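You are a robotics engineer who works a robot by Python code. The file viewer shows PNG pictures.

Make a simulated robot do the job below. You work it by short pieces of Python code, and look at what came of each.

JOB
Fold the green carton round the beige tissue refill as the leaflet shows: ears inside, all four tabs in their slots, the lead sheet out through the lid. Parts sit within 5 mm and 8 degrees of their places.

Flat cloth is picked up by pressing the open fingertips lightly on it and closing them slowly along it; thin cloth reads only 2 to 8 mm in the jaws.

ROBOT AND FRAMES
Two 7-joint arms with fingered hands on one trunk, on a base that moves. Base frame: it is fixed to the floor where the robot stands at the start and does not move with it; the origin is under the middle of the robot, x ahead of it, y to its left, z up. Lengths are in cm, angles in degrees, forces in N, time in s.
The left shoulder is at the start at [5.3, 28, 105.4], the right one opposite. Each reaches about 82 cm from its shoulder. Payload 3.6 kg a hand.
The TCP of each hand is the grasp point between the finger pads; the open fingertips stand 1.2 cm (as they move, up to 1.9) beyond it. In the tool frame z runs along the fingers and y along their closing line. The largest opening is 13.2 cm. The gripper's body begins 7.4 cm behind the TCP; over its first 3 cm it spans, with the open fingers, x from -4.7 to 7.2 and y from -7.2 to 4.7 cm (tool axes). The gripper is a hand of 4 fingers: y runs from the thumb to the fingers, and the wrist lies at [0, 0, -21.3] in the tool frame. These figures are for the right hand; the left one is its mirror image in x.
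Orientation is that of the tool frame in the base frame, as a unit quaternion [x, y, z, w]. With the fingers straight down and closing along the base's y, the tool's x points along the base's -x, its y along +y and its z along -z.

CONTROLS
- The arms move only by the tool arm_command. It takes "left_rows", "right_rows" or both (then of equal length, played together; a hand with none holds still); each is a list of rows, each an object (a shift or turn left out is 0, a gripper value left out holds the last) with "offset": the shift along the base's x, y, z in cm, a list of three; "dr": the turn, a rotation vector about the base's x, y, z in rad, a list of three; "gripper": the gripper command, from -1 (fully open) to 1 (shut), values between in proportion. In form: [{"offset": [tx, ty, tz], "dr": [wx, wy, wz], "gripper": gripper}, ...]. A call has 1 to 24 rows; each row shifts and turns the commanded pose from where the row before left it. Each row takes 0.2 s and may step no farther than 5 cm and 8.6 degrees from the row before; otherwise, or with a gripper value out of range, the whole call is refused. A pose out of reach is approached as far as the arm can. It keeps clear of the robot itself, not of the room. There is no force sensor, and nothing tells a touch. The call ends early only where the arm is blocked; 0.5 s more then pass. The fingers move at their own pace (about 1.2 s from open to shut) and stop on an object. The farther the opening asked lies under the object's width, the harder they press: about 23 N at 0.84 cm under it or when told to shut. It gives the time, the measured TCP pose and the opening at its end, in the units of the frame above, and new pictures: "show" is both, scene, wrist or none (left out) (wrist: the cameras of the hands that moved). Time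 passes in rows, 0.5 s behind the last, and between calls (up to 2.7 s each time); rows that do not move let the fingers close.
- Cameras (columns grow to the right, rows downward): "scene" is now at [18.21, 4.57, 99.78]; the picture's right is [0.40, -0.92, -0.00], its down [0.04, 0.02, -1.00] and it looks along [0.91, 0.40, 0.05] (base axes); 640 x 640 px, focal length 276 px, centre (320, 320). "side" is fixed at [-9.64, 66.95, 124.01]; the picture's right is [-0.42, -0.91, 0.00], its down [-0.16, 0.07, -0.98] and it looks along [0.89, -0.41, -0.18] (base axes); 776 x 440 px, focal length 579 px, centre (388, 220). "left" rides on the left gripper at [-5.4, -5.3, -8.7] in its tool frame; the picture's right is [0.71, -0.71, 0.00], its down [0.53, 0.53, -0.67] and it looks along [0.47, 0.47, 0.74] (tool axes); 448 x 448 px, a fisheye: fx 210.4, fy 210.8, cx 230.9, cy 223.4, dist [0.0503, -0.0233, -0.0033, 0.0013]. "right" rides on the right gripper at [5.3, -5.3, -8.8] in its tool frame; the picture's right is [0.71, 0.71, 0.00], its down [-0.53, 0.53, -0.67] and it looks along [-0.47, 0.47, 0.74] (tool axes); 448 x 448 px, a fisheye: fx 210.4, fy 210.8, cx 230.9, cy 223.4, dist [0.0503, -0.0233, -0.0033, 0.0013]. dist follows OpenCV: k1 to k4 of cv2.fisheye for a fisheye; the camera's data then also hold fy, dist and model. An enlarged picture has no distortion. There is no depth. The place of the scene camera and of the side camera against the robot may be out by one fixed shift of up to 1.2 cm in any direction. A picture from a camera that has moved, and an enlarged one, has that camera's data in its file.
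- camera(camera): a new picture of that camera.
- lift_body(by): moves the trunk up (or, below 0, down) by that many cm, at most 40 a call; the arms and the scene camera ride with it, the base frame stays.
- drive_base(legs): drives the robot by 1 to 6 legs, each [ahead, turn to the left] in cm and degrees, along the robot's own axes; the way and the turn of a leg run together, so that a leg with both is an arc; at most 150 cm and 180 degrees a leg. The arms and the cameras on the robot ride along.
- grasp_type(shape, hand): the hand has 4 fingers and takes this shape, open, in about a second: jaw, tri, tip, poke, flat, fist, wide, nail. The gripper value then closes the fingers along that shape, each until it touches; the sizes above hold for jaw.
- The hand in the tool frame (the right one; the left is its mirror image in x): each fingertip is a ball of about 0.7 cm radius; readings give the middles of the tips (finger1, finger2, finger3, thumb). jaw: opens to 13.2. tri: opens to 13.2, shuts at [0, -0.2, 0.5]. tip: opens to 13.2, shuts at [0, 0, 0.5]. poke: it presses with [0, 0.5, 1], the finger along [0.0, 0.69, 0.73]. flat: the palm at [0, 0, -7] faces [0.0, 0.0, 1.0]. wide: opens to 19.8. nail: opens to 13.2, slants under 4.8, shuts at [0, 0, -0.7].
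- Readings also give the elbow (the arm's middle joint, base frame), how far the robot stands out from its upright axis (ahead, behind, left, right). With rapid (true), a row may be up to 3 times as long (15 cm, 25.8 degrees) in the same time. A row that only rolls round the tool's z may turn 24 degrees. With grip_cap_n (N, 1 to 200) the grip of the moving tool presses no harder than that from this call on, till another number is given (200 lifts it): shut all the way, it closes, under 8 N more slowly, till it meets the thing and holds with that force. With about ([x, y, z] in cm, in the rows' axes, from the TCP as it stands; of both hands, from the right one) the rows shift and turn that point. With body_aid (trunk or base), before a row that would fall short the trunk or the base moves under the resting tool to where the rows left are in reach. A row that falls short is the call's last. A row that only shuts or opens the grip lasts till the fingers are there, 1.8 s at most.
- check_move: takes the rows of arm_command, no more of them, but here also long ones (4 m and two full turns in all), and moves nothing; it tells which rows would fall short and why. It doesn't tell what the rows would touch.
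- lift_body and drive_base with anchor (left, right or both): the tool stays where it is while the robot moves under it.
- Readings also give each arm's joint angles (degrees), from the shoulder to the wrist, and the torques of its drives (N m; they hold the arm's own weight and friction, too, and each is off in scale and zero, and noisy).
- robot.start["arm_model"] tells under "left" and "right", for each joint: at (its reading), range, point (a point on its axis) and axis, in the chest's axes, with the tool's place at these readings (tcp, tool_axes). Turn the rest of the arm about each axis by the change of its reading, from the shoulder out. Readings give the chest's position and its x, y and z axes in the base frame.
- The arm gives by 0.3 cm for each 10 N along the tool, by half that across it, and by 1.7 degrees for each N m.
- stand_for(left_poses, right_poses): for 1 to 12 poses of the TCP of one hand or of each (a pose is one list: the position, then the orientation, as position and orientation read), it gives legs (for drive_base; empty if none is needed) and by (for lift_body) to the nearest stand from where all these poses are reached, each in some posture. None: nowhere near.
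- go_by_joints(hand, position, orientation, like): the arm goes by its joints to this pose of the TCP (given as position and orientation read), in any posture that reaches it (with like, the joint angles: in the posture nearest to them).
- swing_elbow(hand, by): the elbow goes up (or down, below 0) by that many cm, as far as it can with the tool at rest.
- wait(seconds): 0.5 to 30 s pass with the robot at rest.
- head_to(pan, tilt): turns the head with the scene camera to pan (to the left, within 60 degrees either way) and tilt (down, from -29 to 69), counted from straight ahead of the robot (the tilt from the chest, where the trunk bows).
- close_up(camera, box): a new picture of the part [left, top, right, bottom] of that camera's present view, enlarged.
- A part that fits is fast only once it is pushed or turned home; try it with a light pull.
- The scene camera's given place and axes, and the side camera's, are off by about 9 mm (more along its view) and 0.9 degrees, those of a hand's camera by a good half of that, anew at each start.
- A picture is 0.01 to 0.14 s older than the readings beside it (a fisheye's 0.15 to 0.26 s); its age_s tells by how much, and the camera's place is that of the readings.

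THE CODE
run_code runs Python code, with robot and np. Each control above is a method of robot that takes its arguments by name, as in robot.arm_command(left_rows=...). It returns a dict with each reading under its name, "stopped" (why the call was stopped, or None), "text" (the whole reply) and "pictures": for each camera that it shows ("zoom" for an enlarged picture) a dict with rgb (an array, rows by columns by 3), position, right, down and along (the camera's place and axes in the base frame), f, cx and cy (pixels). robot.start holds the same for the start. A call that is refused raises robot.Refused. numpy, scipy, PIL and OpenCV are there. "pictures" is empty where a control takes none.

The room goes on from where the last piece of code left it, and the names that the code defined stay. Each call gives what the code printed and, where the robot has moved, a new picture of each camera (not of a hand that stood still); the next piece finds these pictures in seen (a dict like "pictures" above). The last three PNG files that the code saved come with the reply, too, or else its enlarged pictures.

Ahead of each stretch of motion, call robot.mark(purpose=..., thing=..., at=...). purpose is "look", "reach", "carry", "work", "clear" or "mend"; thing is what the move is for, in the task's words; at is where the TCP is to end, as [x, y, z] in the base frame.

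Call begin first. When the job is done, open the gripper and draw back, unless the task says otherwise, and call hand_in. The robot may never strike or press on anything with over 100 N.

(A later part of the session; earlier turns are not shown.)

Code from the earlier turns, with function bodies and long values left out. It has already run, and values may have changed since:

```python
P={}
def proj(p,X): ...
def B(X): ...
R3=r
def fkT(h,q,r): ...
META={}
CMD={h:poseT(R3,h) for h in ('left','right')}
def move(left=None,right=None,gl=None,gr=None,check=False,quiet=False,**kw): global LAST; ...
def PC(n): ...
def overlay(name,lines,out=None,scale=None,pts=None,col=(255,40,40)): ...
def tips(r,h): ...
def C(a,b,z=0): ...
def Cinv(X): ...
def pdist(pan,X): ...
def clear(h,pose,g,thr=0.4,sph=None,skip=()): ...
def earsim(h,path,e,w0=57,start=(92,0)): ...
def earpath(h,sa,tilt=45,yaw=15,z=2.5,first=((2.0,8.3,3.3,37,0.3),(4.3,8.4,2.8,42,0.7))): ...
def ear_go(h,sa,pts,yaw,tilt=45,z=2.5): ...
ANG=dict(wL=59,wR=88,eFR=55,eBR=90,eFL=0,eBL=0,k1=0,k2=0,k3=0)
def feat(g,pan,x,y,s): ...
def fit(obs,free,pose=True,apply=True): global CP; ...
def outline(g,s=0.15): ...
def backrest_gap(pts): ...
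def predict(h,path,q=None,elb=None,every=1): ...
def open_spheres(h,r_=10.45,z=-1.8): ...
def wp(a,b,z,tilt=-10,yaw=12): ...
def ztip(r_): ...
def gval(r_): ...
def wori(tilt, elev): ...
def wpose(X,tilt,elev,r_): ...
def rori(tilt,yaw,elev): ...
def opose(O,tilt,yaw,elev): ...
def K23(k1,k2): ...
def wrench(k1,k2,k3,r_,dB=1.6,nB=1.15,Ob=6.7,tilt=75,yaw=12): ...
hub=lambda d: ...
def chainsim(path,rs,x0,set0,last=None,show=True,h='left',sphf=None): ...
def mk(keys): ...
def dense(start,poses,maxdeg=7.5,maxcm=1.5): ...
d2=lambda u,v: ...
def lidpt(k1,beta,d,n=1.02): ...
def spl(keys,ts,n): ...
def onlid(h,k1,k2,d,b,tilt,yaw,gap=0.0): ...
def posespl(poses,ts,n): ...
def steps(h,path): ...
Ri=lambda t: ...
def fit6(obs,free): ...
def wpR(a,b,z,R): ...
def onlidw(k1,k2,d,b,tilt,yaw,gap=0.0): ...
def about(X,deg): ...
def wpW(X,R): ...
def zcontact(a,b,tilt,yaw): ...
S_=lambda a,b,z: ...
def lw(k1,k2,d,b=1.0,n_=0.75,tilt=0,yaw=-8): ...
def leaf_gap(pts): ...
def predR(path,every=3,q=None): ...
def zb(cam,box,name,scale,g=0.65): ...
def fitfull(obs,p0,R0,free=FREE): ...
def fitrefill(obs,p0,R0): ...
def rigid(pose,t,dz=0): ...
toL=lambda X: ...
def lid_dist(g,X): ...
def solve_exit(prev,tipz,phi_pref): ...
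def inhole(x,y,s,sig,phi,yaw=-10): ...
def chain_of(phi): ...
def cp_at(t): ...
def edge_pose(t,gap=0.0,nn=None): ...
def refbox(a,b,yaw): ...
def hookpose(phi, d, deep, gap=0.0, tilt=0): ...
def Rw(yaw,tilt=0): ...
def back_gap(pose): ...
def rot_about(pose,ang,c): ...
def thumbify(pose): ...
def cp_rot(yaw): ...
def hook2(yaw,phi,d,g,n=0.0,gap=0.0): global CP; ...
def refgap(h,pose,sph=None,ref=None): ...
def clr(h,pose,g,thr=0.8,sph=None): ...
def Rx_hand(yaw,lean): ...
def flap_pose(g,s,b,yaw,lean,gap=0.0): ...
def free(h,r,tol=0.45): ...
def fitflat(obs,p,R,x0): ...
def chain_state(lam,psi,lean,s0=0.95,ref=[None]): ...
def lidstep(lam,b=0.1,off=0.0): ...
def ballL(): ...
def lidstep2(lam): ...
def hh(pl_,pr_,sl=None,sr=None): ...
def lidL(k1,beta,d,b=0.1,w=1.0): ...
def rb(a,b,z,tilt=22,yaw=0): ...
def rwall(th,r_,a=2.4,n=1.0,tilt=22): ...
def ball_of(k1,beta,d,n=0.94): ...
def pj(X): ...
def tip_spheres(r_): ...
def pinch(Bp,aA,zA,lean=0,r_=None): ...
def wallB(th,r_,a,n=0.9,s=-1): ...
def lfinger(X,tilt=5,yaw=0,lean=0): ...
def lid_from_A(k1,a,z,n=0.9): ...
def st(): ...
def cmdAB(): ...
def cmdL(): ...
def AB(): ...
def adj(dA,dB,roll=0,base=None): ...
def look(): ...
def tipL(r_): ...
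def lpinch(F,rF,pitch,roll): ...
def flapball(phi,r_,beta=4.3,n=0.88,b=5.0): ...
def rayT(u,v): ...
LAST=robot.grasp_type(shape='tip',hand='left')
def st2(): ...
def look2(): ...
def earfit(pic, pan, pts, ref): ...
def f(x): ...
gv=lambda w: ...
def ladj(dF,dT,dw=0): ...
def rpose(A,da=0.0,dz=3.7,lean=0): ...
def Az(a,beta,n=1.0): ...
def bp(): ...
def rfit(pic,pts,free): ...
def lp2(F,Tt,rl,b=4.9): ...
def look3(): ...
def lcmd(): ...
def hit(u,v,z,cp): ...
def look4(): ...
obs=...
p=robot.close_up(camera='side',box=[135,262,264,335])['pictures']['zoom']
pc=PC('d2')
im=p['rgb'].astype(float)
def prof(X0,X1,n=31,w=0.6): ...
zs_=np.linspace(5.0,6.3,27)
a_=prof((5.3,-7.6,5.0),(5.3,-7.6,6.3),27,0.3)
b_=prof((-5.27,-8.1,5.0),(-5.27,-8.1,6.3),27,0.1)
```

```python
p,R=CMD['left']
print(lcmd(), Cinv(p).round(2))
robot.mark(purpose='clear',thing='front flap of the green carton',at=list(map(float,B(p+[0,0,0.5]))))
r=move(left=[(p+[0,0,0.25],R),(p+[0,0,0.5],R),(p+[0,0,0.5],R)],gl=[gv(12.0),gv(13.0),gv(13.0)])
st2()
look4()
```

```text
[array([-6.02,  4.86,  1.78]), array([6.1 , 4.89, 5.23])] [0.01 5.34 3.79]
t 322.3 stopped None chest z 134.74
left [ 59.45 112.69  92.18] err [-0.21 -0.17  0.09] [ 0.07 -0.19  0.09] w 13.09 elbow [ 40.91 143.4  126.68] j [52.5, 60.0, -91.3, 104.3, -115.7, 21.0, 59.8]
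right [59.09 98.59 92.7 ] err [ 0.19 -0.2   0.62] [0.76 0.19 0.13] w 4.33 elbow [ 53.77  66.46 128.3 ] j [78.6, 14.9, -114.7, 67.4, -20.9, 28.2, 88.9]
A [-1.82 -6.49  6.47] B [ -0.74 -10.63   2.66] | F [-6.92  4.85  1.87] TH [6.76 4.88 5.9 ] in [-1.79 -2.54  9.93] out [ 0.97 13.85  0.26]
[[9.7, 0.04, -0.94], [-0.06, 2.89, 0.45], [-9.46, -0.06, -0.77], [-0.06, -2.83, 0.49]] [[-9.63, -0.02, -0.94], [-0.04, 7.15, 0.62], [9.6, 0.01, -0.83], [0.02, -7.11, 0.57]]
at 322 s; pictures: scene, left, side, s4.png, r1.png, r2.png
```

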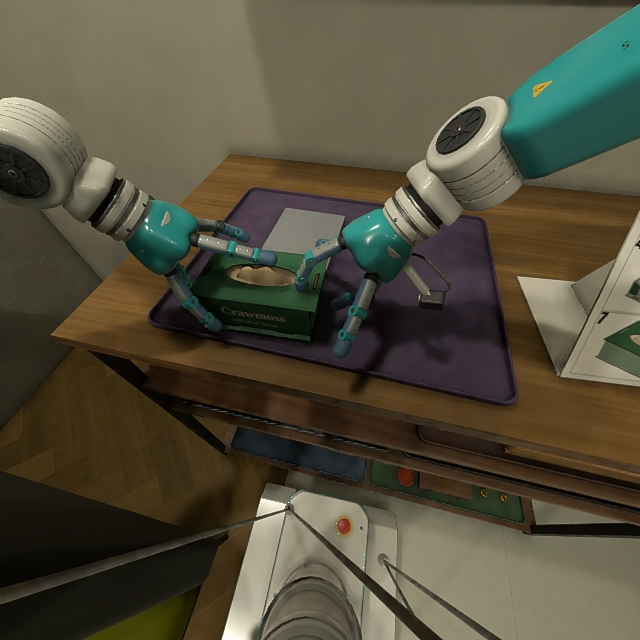

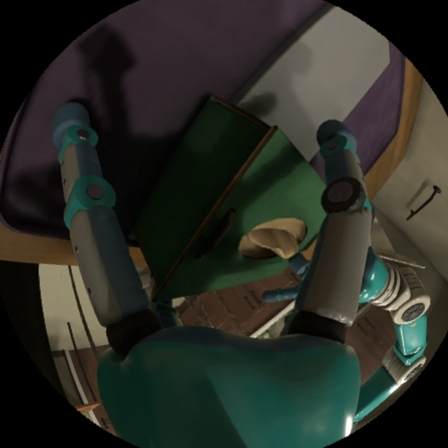

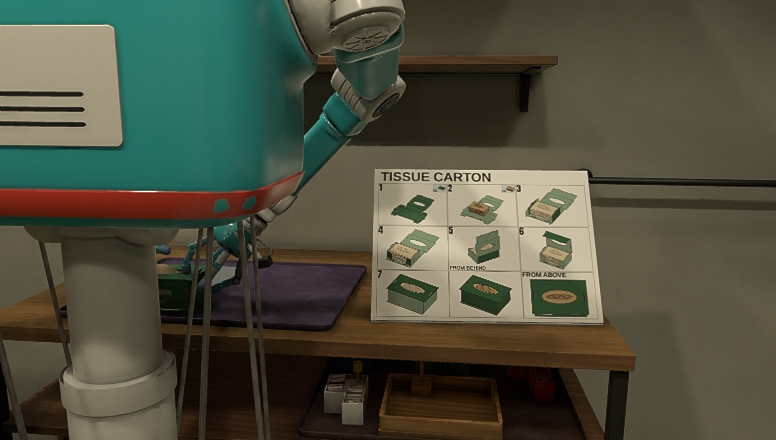

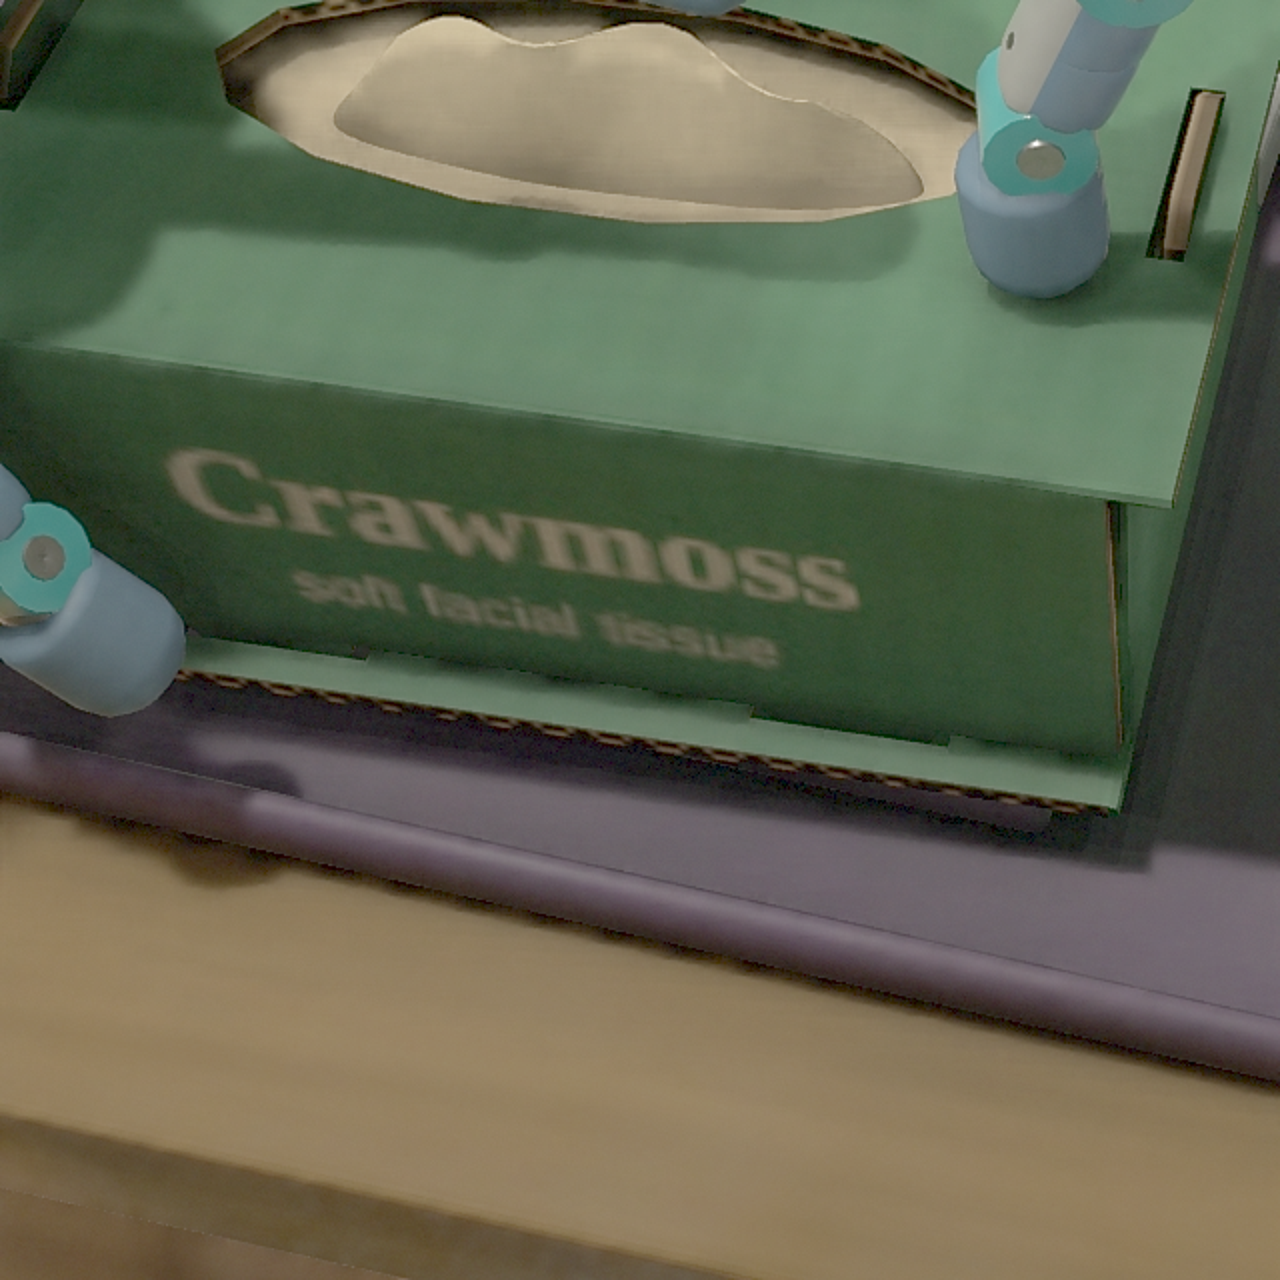

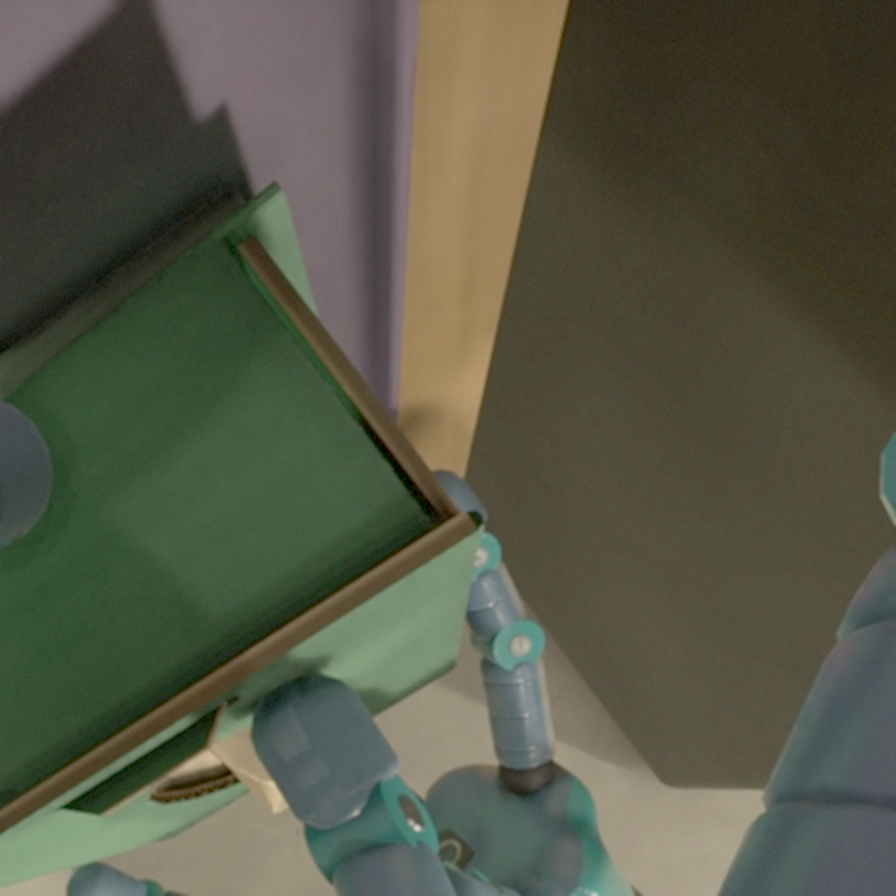

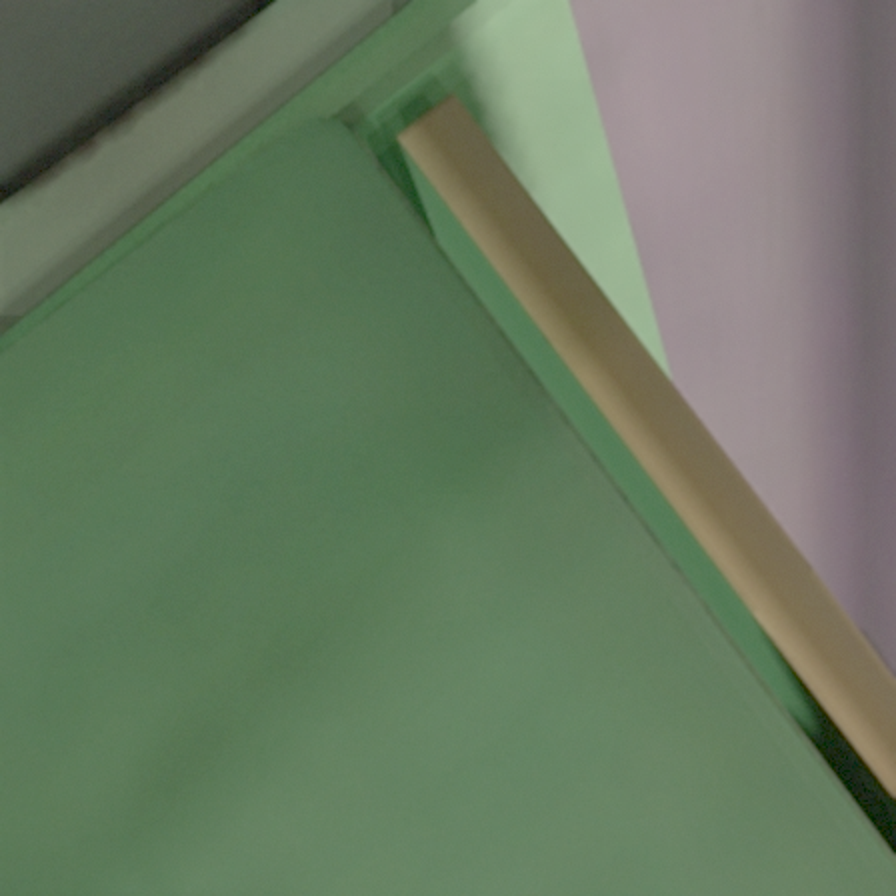

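```python
import copy
from PIL import Image
prev={k:np.array(Image.open(k+'.png')) for k in ('s4','r1','r2')}
p,R=CMD['right']
robot.mark(purpose='work',thing='lid of the green carton, pressing the front tabs home',at=list(map(float,B(p+[0,0,-0.4]))))
r=move(right=[(p+[0,0,-0.2],R),(p+[0,0,-0.4],R),(p+[0,0,-0.4],R)])
st2()
print(r['text'])
look4()
```

```text
t 323.1 stopped None chest z 134.59
left [ 59.47 112.57  92.2 ] err [-0.19 -0.3   0.11] [ 0.26 -0.22 -0.14] w 13.09 elbow [ 40.91 143.4  126.68] j [52.5, 60.0, -91.3, 104.3, -115.7, 21.0, 59.8]
right [59.   98.71 92.49] err [ 0.1  -0.08  0.81] [0.95 0.39 0.16] w 4.55 elbow [ 53.68  66.49 128.06] j [78.1, 14.8, -114.4, 66.7, -20.9, 28.8, 88.3]
A [-1.95 -6.3   6.32] B [ -0.82 -10.5    2.45] | F [-6.9   4.76  1.89] TH [6.77 4.72 5.92] in [-1.81 -2.68  9.93] out [ 1.03 13.73  0.31]
[[9.7, 0.04, -0.94], [-0.03, 2.99, 0.47], [-9.46, -0.06, -0.77], [-0.06, -2.83, 0.49]] [[-9.63, -0.02, -0.94], [-0.04, 7.15, 0.62], [9.6, 0.01, -0.83], [0.02, -7.11, 0.57]]
time_s: 323.1
left_position: [107.79, 67.75, 92.2]
left_orientation: [-0.462, 0.833, -0.256, -0.161]
left_grip_width: 13.09
left_shape: tip
left_fingertips: [[-9.63, -0.02, -0.94], [-0.04, 7.15, 0.62], [9.6, 0.01, -0.83], [0.02, -7.11, 0.57]]
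left_joint angles: [52.5, 60.0, -91.3, 104.3, -115.7, 21.0, 59.8]
left_joint torques: [10.33, 5.15, 3.96, 1.73, -0.04, -0.38, 0.05]
left_elbow: [107.13, 103.73, 126.68]
right_position: [100.45, 55.98, 92.49]
right_orientation: [0.097, 0.93, 0.354, 0.022]
right_grip_width: 4.55
right_shape: tip
right_fingertips: [[9.7, 0.04, -0.94], [-0.03, 2.99, 0.47], [-9.46, -0.06, -0.77], [-0.06, -2.83, 0.49]]
right_joint angles: [78.1, 14.8, -114.4, 66.7, -20.9, 28.8, 88.3]
right_joint torques: [7.28, 3.03, 0.43, -0.86, -1.16, -0.74, 0.16]
right_elbow: [79.73, 30.74, 128.06]
right joints allow a turn about the tool's z of: [120.0, -280.0]
trunk travel left (down, up): [-62.5, 5.1]
robot x, y, heading: [62.41, 69.93, -28.6]
stands out: [50.5, 25.0, 58.1, 34.8]
chest position: [62.26, 70.01, 134.59]
chest axes: [[0.8793, -0.4762, -0.0003], [0.4762, 0.8793, 0.0005], [0.0, -0.0006, 1.0]]
head pan, tilt: [12.1, 52.0]
at 323 s; pictures: scene, side, s4.png, r1.png, r2.png
```

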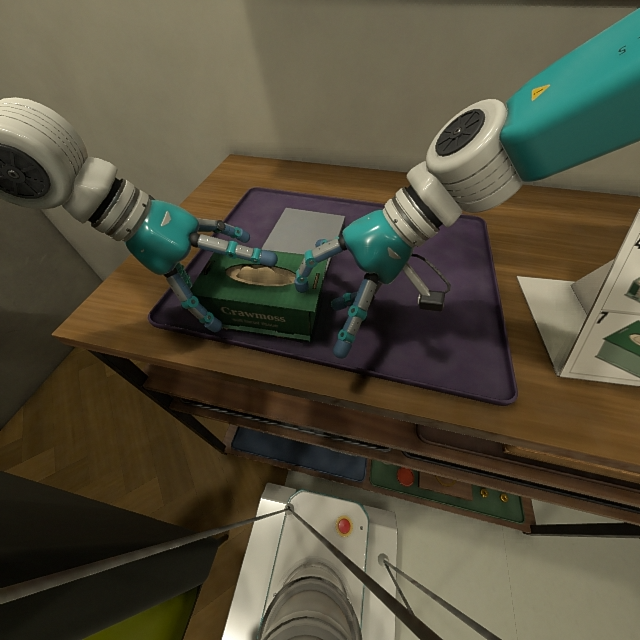

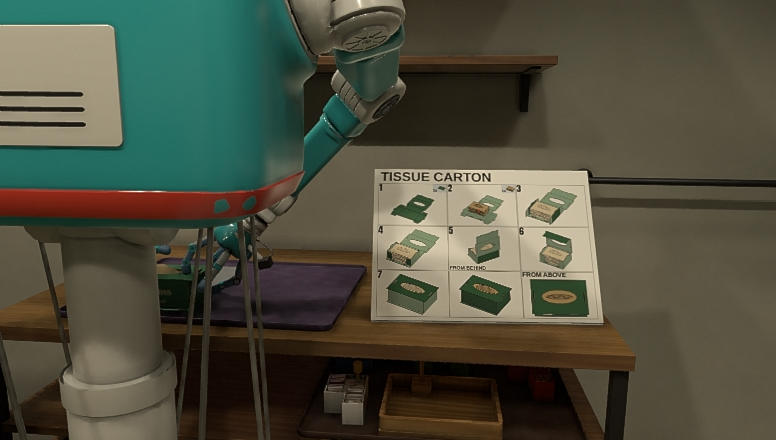

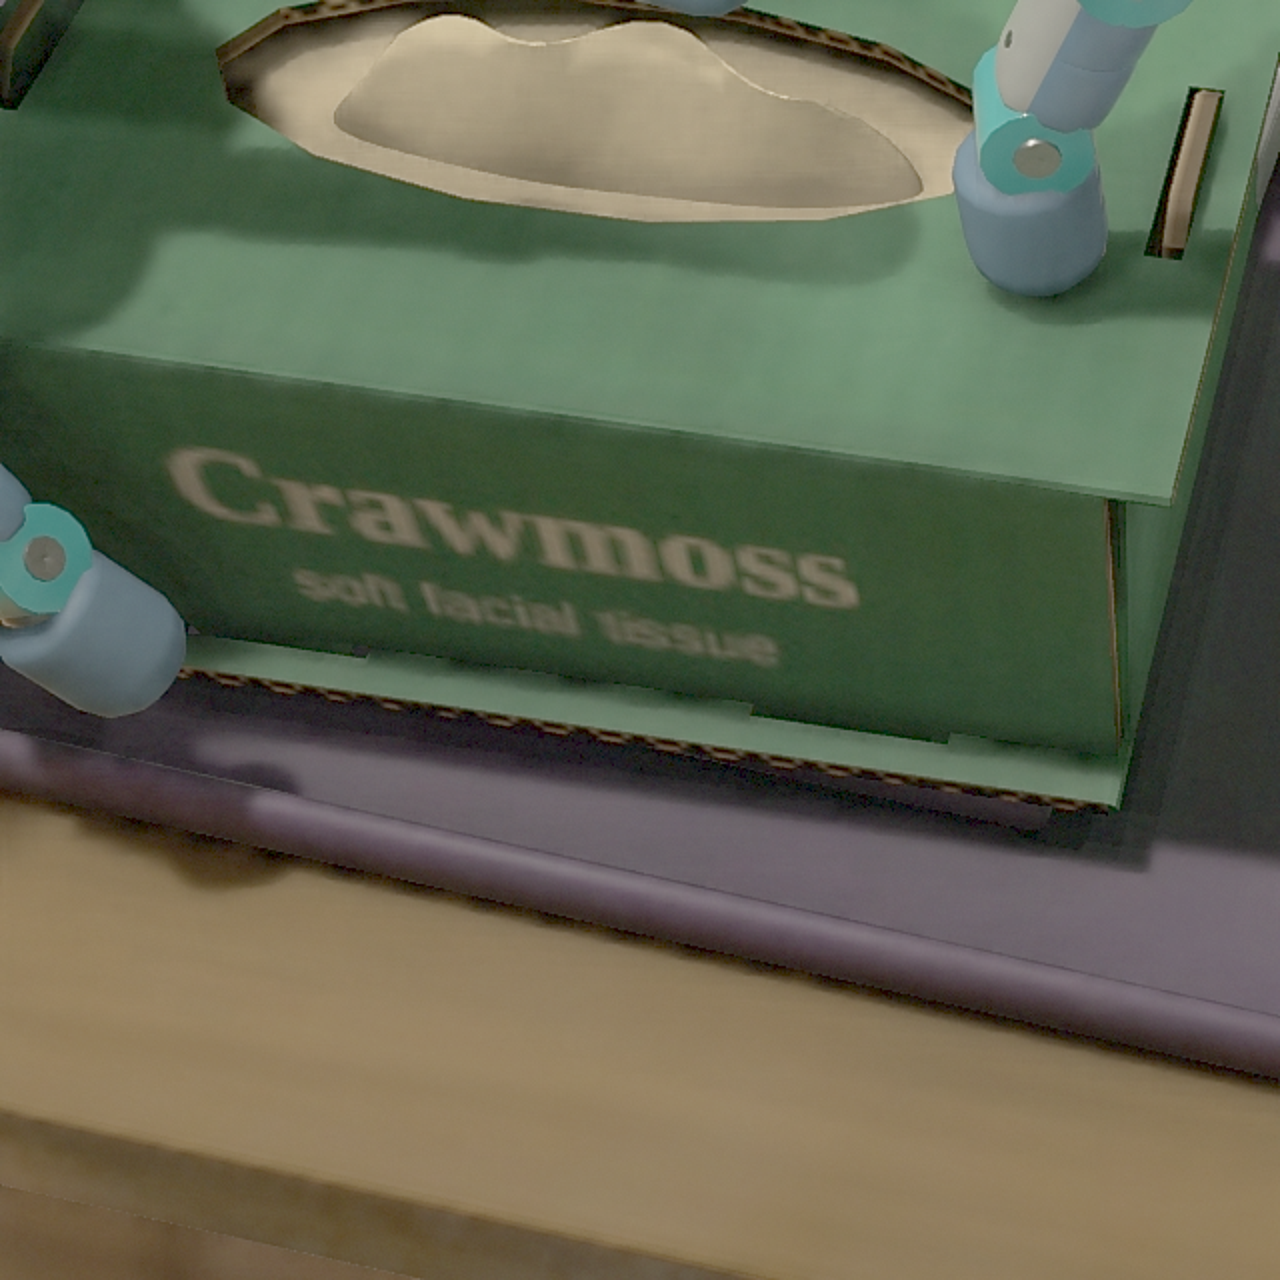

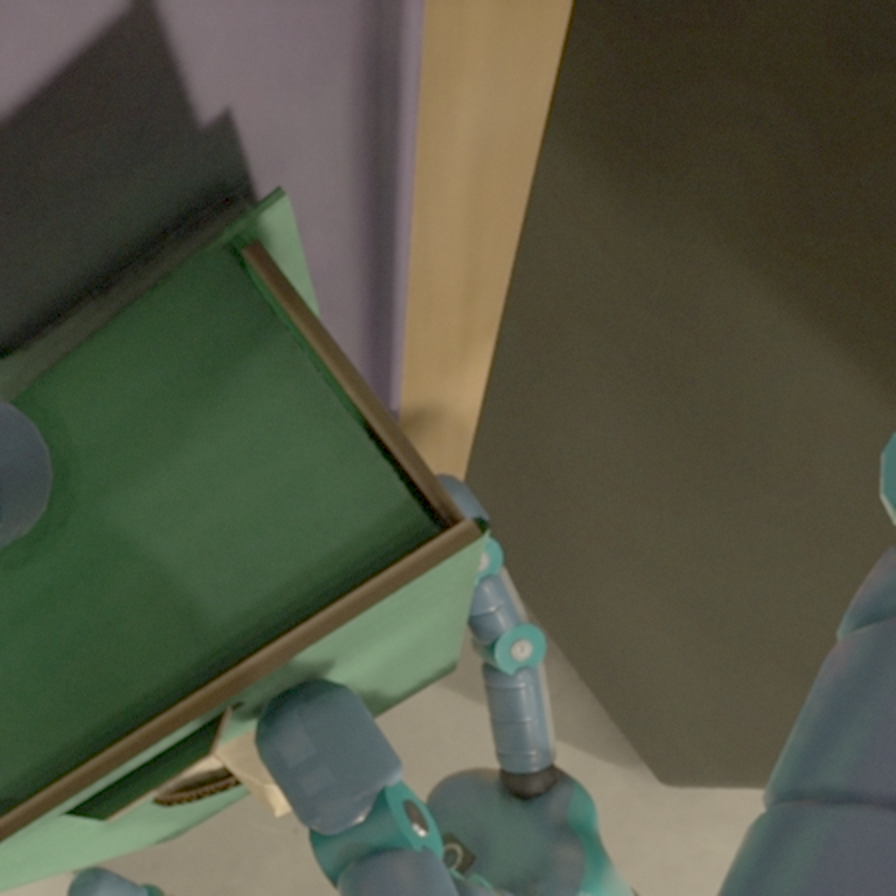

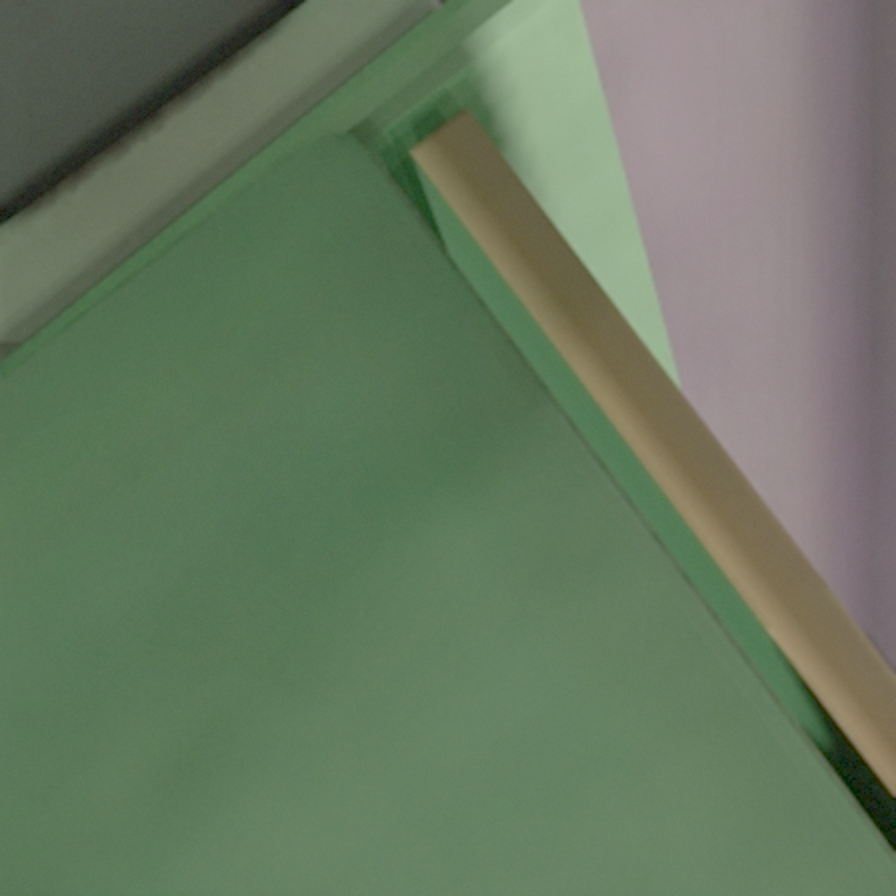

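```python
g=globals()
cands=[]
for k,v in list(g.items()):
    if isinstance(v,dict) and 'right_joint torques' in v:
        cands.append((v.get('time_s'),k,v['right_joint angles'],v['right_joint torques']))
    if isinstance(v,list) and v and isinstance(v[0],dict) and 'right_joint torques' in v[0]:
        print('list',k,len(v))
for c in sorted(cands,key=lambda c:c[0] or 0): print(c)
print([k for k,v in g.items() if callable(v) and not k.startswith('_')])
```

```text
(20.9, 'R3', [113.3, 15.3, -49.9, 72.3, 106.0, -115.3, -0.9], [10.01, 7.18, 6.19, -0.8, -0.01, -0.21, 0.12])
(323.1, 'r', [78.1, 14.8, -114.4, 66.7, -20.9, 28.8, 88.3], [7.28, 3.03, 0.43, -0.86, -1.16, -0.74, 0.16])
(323.1, 'LAST', [78.1, 14.8, -114.4, 66.7, -20.9, 28.8, 88.3], [7.28, 3.03, 0.43, -0.86, -1.16, -0.74, 0.16])
['save', 'Rot', 'least_squares', 'zoom', 'ray', 'proj', 'onz', 'tri', 'T', 'onplane', 'B', 'show', 'sim_legs', 'fk', 'chest', 'fkT', 'poseT', 'ik', 'Rz', 'Rx', 'Ry', 'add', 'corr', 'BA', 'Slerp', 'mkrows', 'seg', 'brief', 'move', 'Lori', 'zs', 'h2', 'adds', 'PC', 'rayT', 'onzT', 'triT', 'projT', 'zc', 'overlay', 'boxlines', 'tips', 'carry', 'C', 'gam', 'intool', 'pori', 'side', 'Cinv', 'flatlines', 'carton', 'look', 'wallpt', 'f', 'tq', 'wall_angle', 'minimize', 'chain', 'poke_spheres', 'panels', 'pdist', 'handC', 'clear', 'earsim', 'earpath', 'ear_go', 'feat', 'fit', 'outline', 'backrest_gap', 'predict', 'open_spheres', 'wp', 'lidpt', 'ztip', 'gval', 'wori', 'wpose', 'rori', 'opose', 'K23', 'wrench', 'hub', 'chainsim', 'st', 'mk', 'st2', 'dense', 'd2', 'CubicSpline', 'PchipInterpolator', 'spl', 'brentq', 'onlid', 'onlidw', 'posespl', 'steps', 'Ri', 'POS', 'fit6', 'wpR', 'Rw', 'about', 'wpW', 'zcontact', 'S_', 'lw', 'leaf_gap', 'predR', 'zb', 'fitfull', 'fitrefill', 'rigid', 'toL', 'lid_dist',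 'chain_of', 'solve_exit', 'inhole', 'cp_at', 'edge_pose', 'refbox', 'hookpose', 'back_gap', 'rot_about', 'thumbify', 'cp_rot', 'hook2', 'hh', 'refgap', 'clr', 'Rx_hand', 'flap_pose', 'free', 'fitflat', 'chain_state', 'fps', 'fle', 'lidstep', 'ballL', 'fk1', 'lidstep2', 'lidL', 'rb', 'rwall', 'ball_of', 'pj', 'tip_spheres', 'pinch', 'wallB', 'gv', 'lfinger', 'lid_from_A', 'cmdAB', 'cmdL', 'AB', 'adj', 'tipL', 'lpinch', 'flapball', 'look2', 'earfit', 'ladj', 'rpose', 'Az', 'bp', 'rfit', 'lp2', 'look3', 'lcmd', 'hit', 'look4', 'prof']
at 323 s; pictures: none, as the robot has not moved
```

```python
def gravA(h,r):
    q=r[h+'_joint angles']; p,R,pts,axs=fkT(h,q,r)
    sh=pts[1]; el=pts[3]; wr=p+R@[0,0,-21.3]; hand=p+R@[0,0,-9]
    ms=[((sh+el)/2,3),(el,3),((el+wr)/2,5),(hand,7)]
    A=np.zeros((7,len(ms)))
    for k,(x,nj) in enumerate(ms):
        for j in range(nj): A[j,k]=np.cross((x-pts[j])/100,[0,0,9.81])@axs[j]
    return A[:,[0,2,3]],pts,axs
rows=[];ys=[]
for h,r_ in (('left',LAST),('right',R3),('left',R3)):
    A,_,_=gravA(h,r_); rows.append(A); ys.append(r_[h+'_joint torques'])
A=np.vstack(rows); y=np.concatenate(ys)
from scipy.optimize import nnls
m,_=nnls(A,y); print('masses',m.round(2),'res',(A@m-y).round(2))
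def force(h,r_,X):
    A,pts,axs=gravA(h,r_); d=np.array(r_[h+'_joint torques'])-A@m
    J=np.array([np.cross(axs[j],(X-pts[j])/100) for j in range(7)])
    w=np.array([1,1,1,1.5,3,3,3.])
    F=np.linalg.lstsq(J*w[:,None],d*w,rcond=None)[0]; return F.round(1),(J@F-d).round(2)
print(force('right',LAST,tips(LAST,'right')[1]))
```

```text
masses [0.72 3.13 0.25] res [-0.59 -0.07  0.79 -0.02  0.37  0.2  -0.05  1.03 -1.38 -1.14 -0.26  0.4   0.21 -0.12 -0.15 -0.13  0.98 -0.59  0.35  0.05 -0.06]
(array([  1.4,   2. , -16.5]), array([ 0.54, -0.77, -1.32, -0.61,  0.45,  0.19, -0.08]))
at 323 s; pictures: none, as the robot has not moved
```

```python
prev2={k:np.array(Image.open(k+'.png')) for k in ('s4','r1','r2')}
p,R=CMD['right']
robot.mark(purpose='work',thing='lid of the green carton, pressing the front tabs home',at=list(map(float,B(p+[0,0,-0.5]))))
r=move(right=[(p+[0,-0.05,-0.25],R),(p+[0,-0.1,-0.5],R),(p+[0,-0.1,-0.5],R)])
st2()
print(r['right_joint torques'],force('right',LAST,tips(LAST,'right')[1]))
look4()
print(ANG)
```

```text
t 324.2 stopped None chest z 134.59
left [ 59.45 112.54  92.21] err [-0.21 -0.32  0.12] [ 0.26 -0.22 -0.14] w 13.09 elbow [ 40.91 143.4  126.68] j [52.5, 60.0, -91.3, 104.3, -115.7, 21.0, 59.8]
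right [59.08 98.55 92.3 ] err [ 0.18 -0.14  1.12] [1.53 0.26 0.15] w 4.57 elbow [ 53.82  66.1  127.57] j [77.2, 15.0, -113.8, 66.1, -20.9, 29.1, 87.3]
A [-1.95 -6.3   6.21] B [ -0.75 -10.64   2.24] | F [-6.93  4.74  1.9 ] TH [6.75 4.7  5.93] in [-1.83 -2.7   9.94] out [ 1.01 13.71  0.32]
[[9.7, 0.04, -0.94], [-0.01, 3.17, 0.55], [-9.46, -0.06, -0.77], [-0.06, -2.83, 0.49]] [[-9.63, -0.02, -0.94], [-0.04, 7.15, 0.62], [9.6, 0.01, -0.83], [0.02, -7.11, 0.57]]
[5.65, 0.71, -1.88, -1.16, -1.67, -0.74, 0.17] (array([  0.9,   4.6, -23.7]), array([-0.26,  0.09, -0.81, -0.07,  0.53,  0.  , -0.07]))
{'wL': 90, 'wR': 90, 'eFR': 88, 'eBR': 90, 'eFL': 88, 'eBL': 90, 'k1': np.float64(89.14806888177577), 'k2': np.float64(89.37245654472089), 'k3': np.float64(91.11550872927015)}
at 324 s; pictures: scene, side, s4.png, r1.png, r2.png
```

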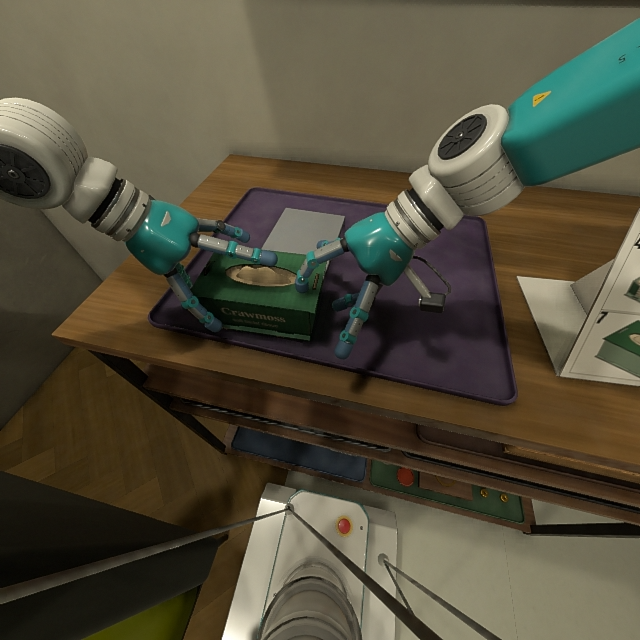

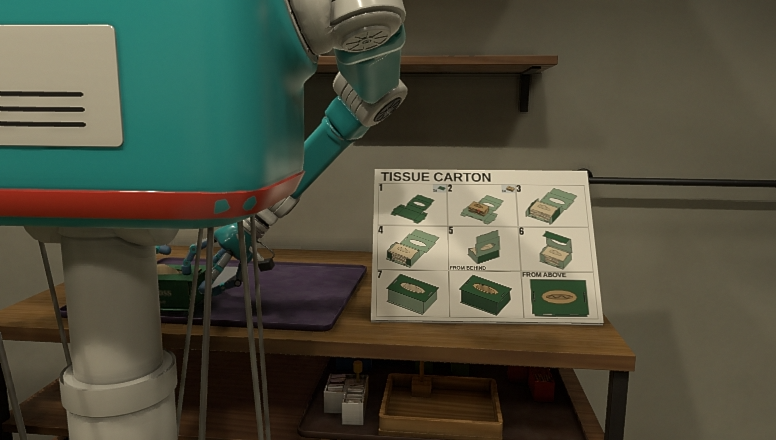

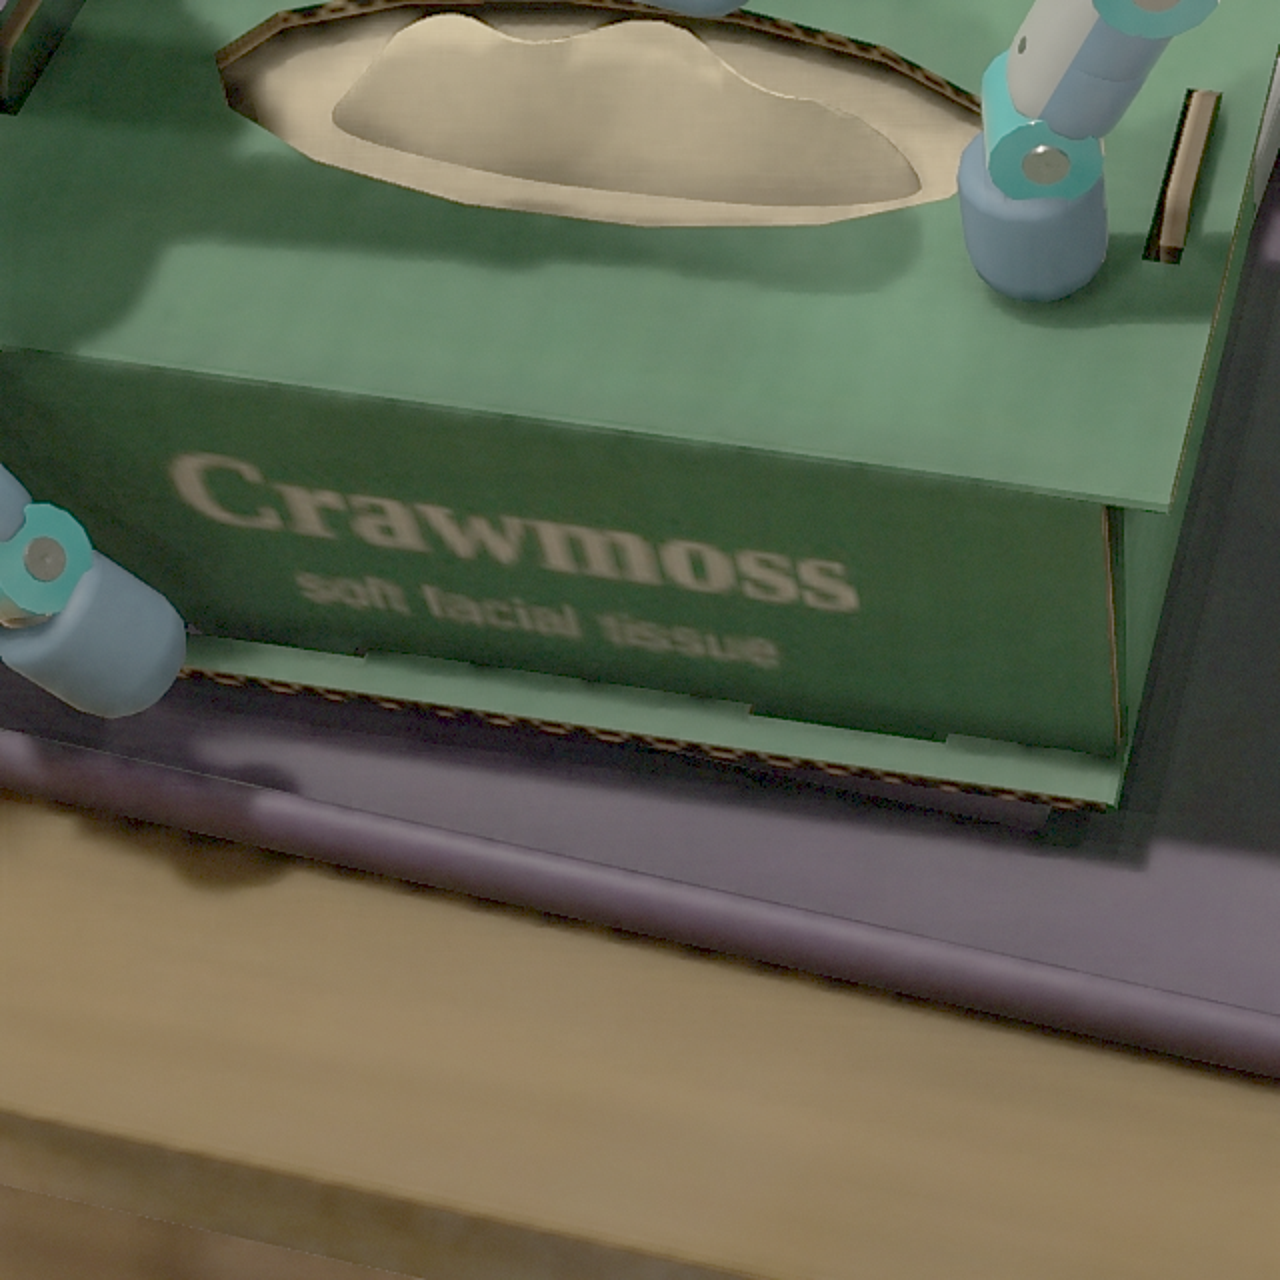

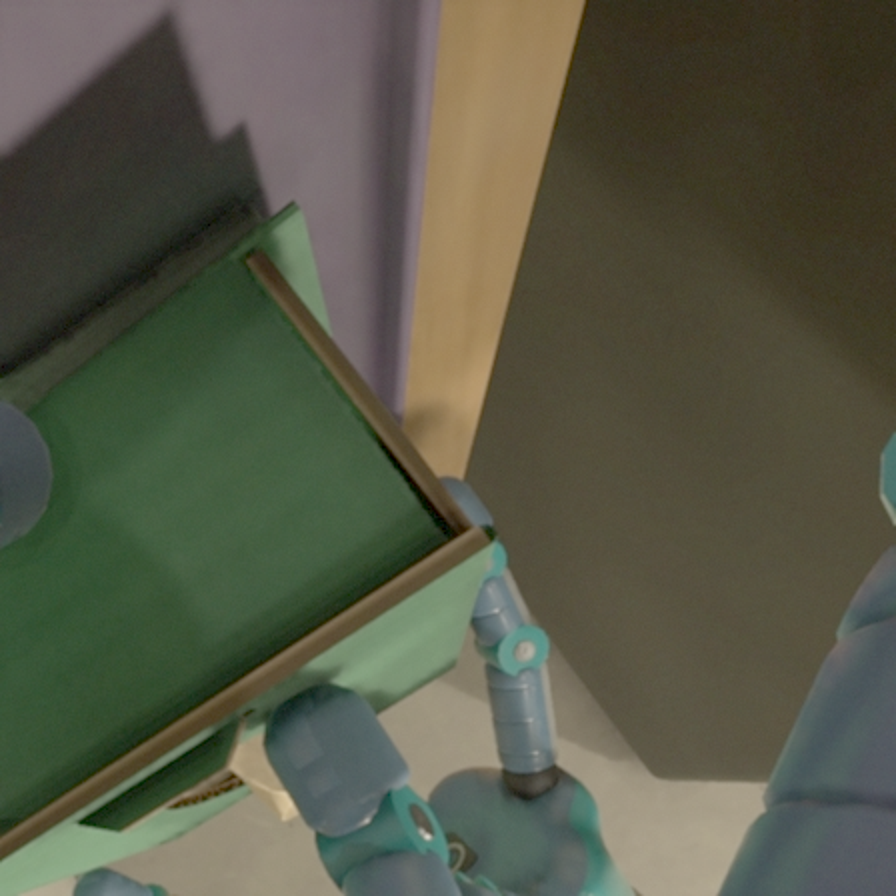

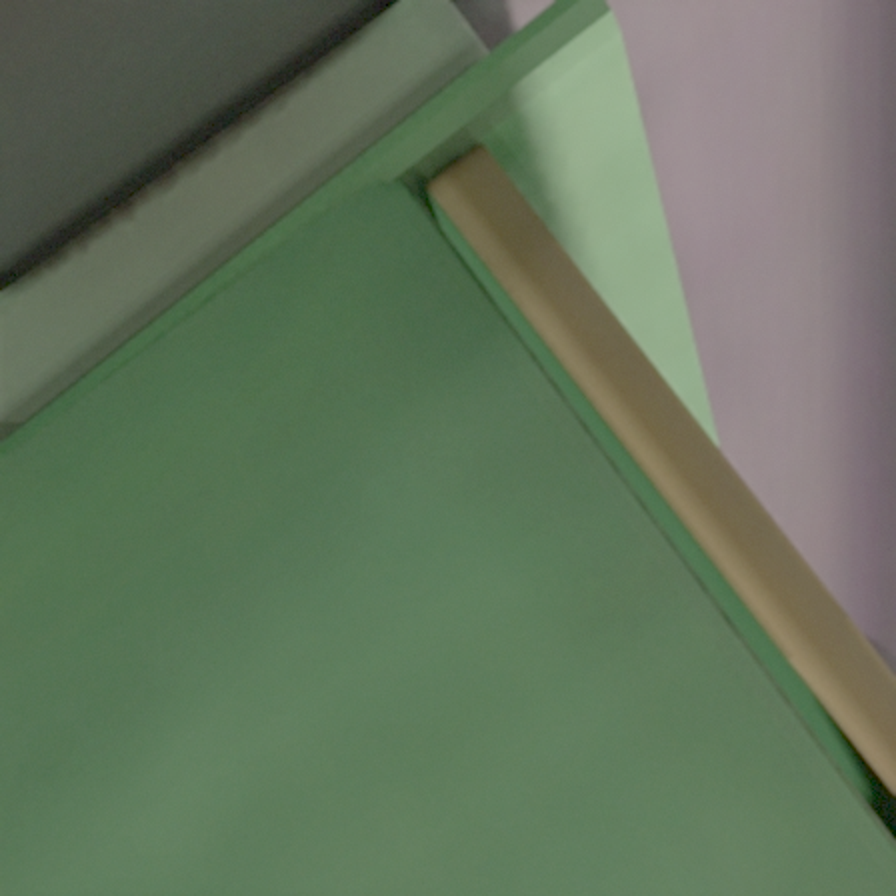

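```python
prev3={k:np.array(Image.open(k+'.png')) for k in ('s4','r1','r2')}
p,R=CMD['right']
robot.mark(purpose='clear',thing='lid of the green carton',at=list(map(float,B(p+[0,0.1,1.7]))))
r=move(right=[(p+[0,0.1*t/1.7,t],R) for t in (0.4,0.85,1.3,1.7)])
st2()
print(r['right_joint torques'],force('right',LAST,tips(LAST,'right')[1]))
look4()
```

```text
t 325.5 stopped None chest z 134.69
left [ 59.59 112.66  92.06] err [-0.07 -0.21 -0.03] [ 0.11 -0.22 -0.05] w 13.09 elbow [ 40.91 143.4  126.68] j [52.5, 60.0, -91.3, 104.4, -115.7, 21.0, 59.8]
right [59.02 98.93 93.25] err [0.13 0.14 0.37] [0.35 0.24 0.21] w 3.81 elbow [ 53.79  66.46 128.79] j [79.8, 15.1, -115.2, 68.6, -20.7, 27.9, 89.9]
A [-1.66 -7.04  6.41] B [ -0.79 -10.31   3.23] | F [-6.78  4.83  1.75] TH [6.9  4.82 5.78] in [-1.67 -2.58  9.81] out [ 1.14 13.81  0.14]
[[9.7, 0.04, -0.94], [-0.03, 1.81, 0.3], [-9.46, -0.06, -0.77], [-0.06, -2.83, 0.49]] [[-9.63, -0.02, -0.94], [-0.04, 7.15, 0.62], [9.6, 0.01, -0.83], [0.02, -7.11, 0.57]]
[11.11, 4.31, 3.01, -0.66, -0.33, -0.21, 0.12] (array([ 0.7, -1.4, -4.7]), array([ 0.34, -0.58, -0.82, -0.5 ,  0.31,  0.16, -0.1 ]))
at 325 s; pictures: scene, right, side, s4.png, r1.png, r2.png
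```

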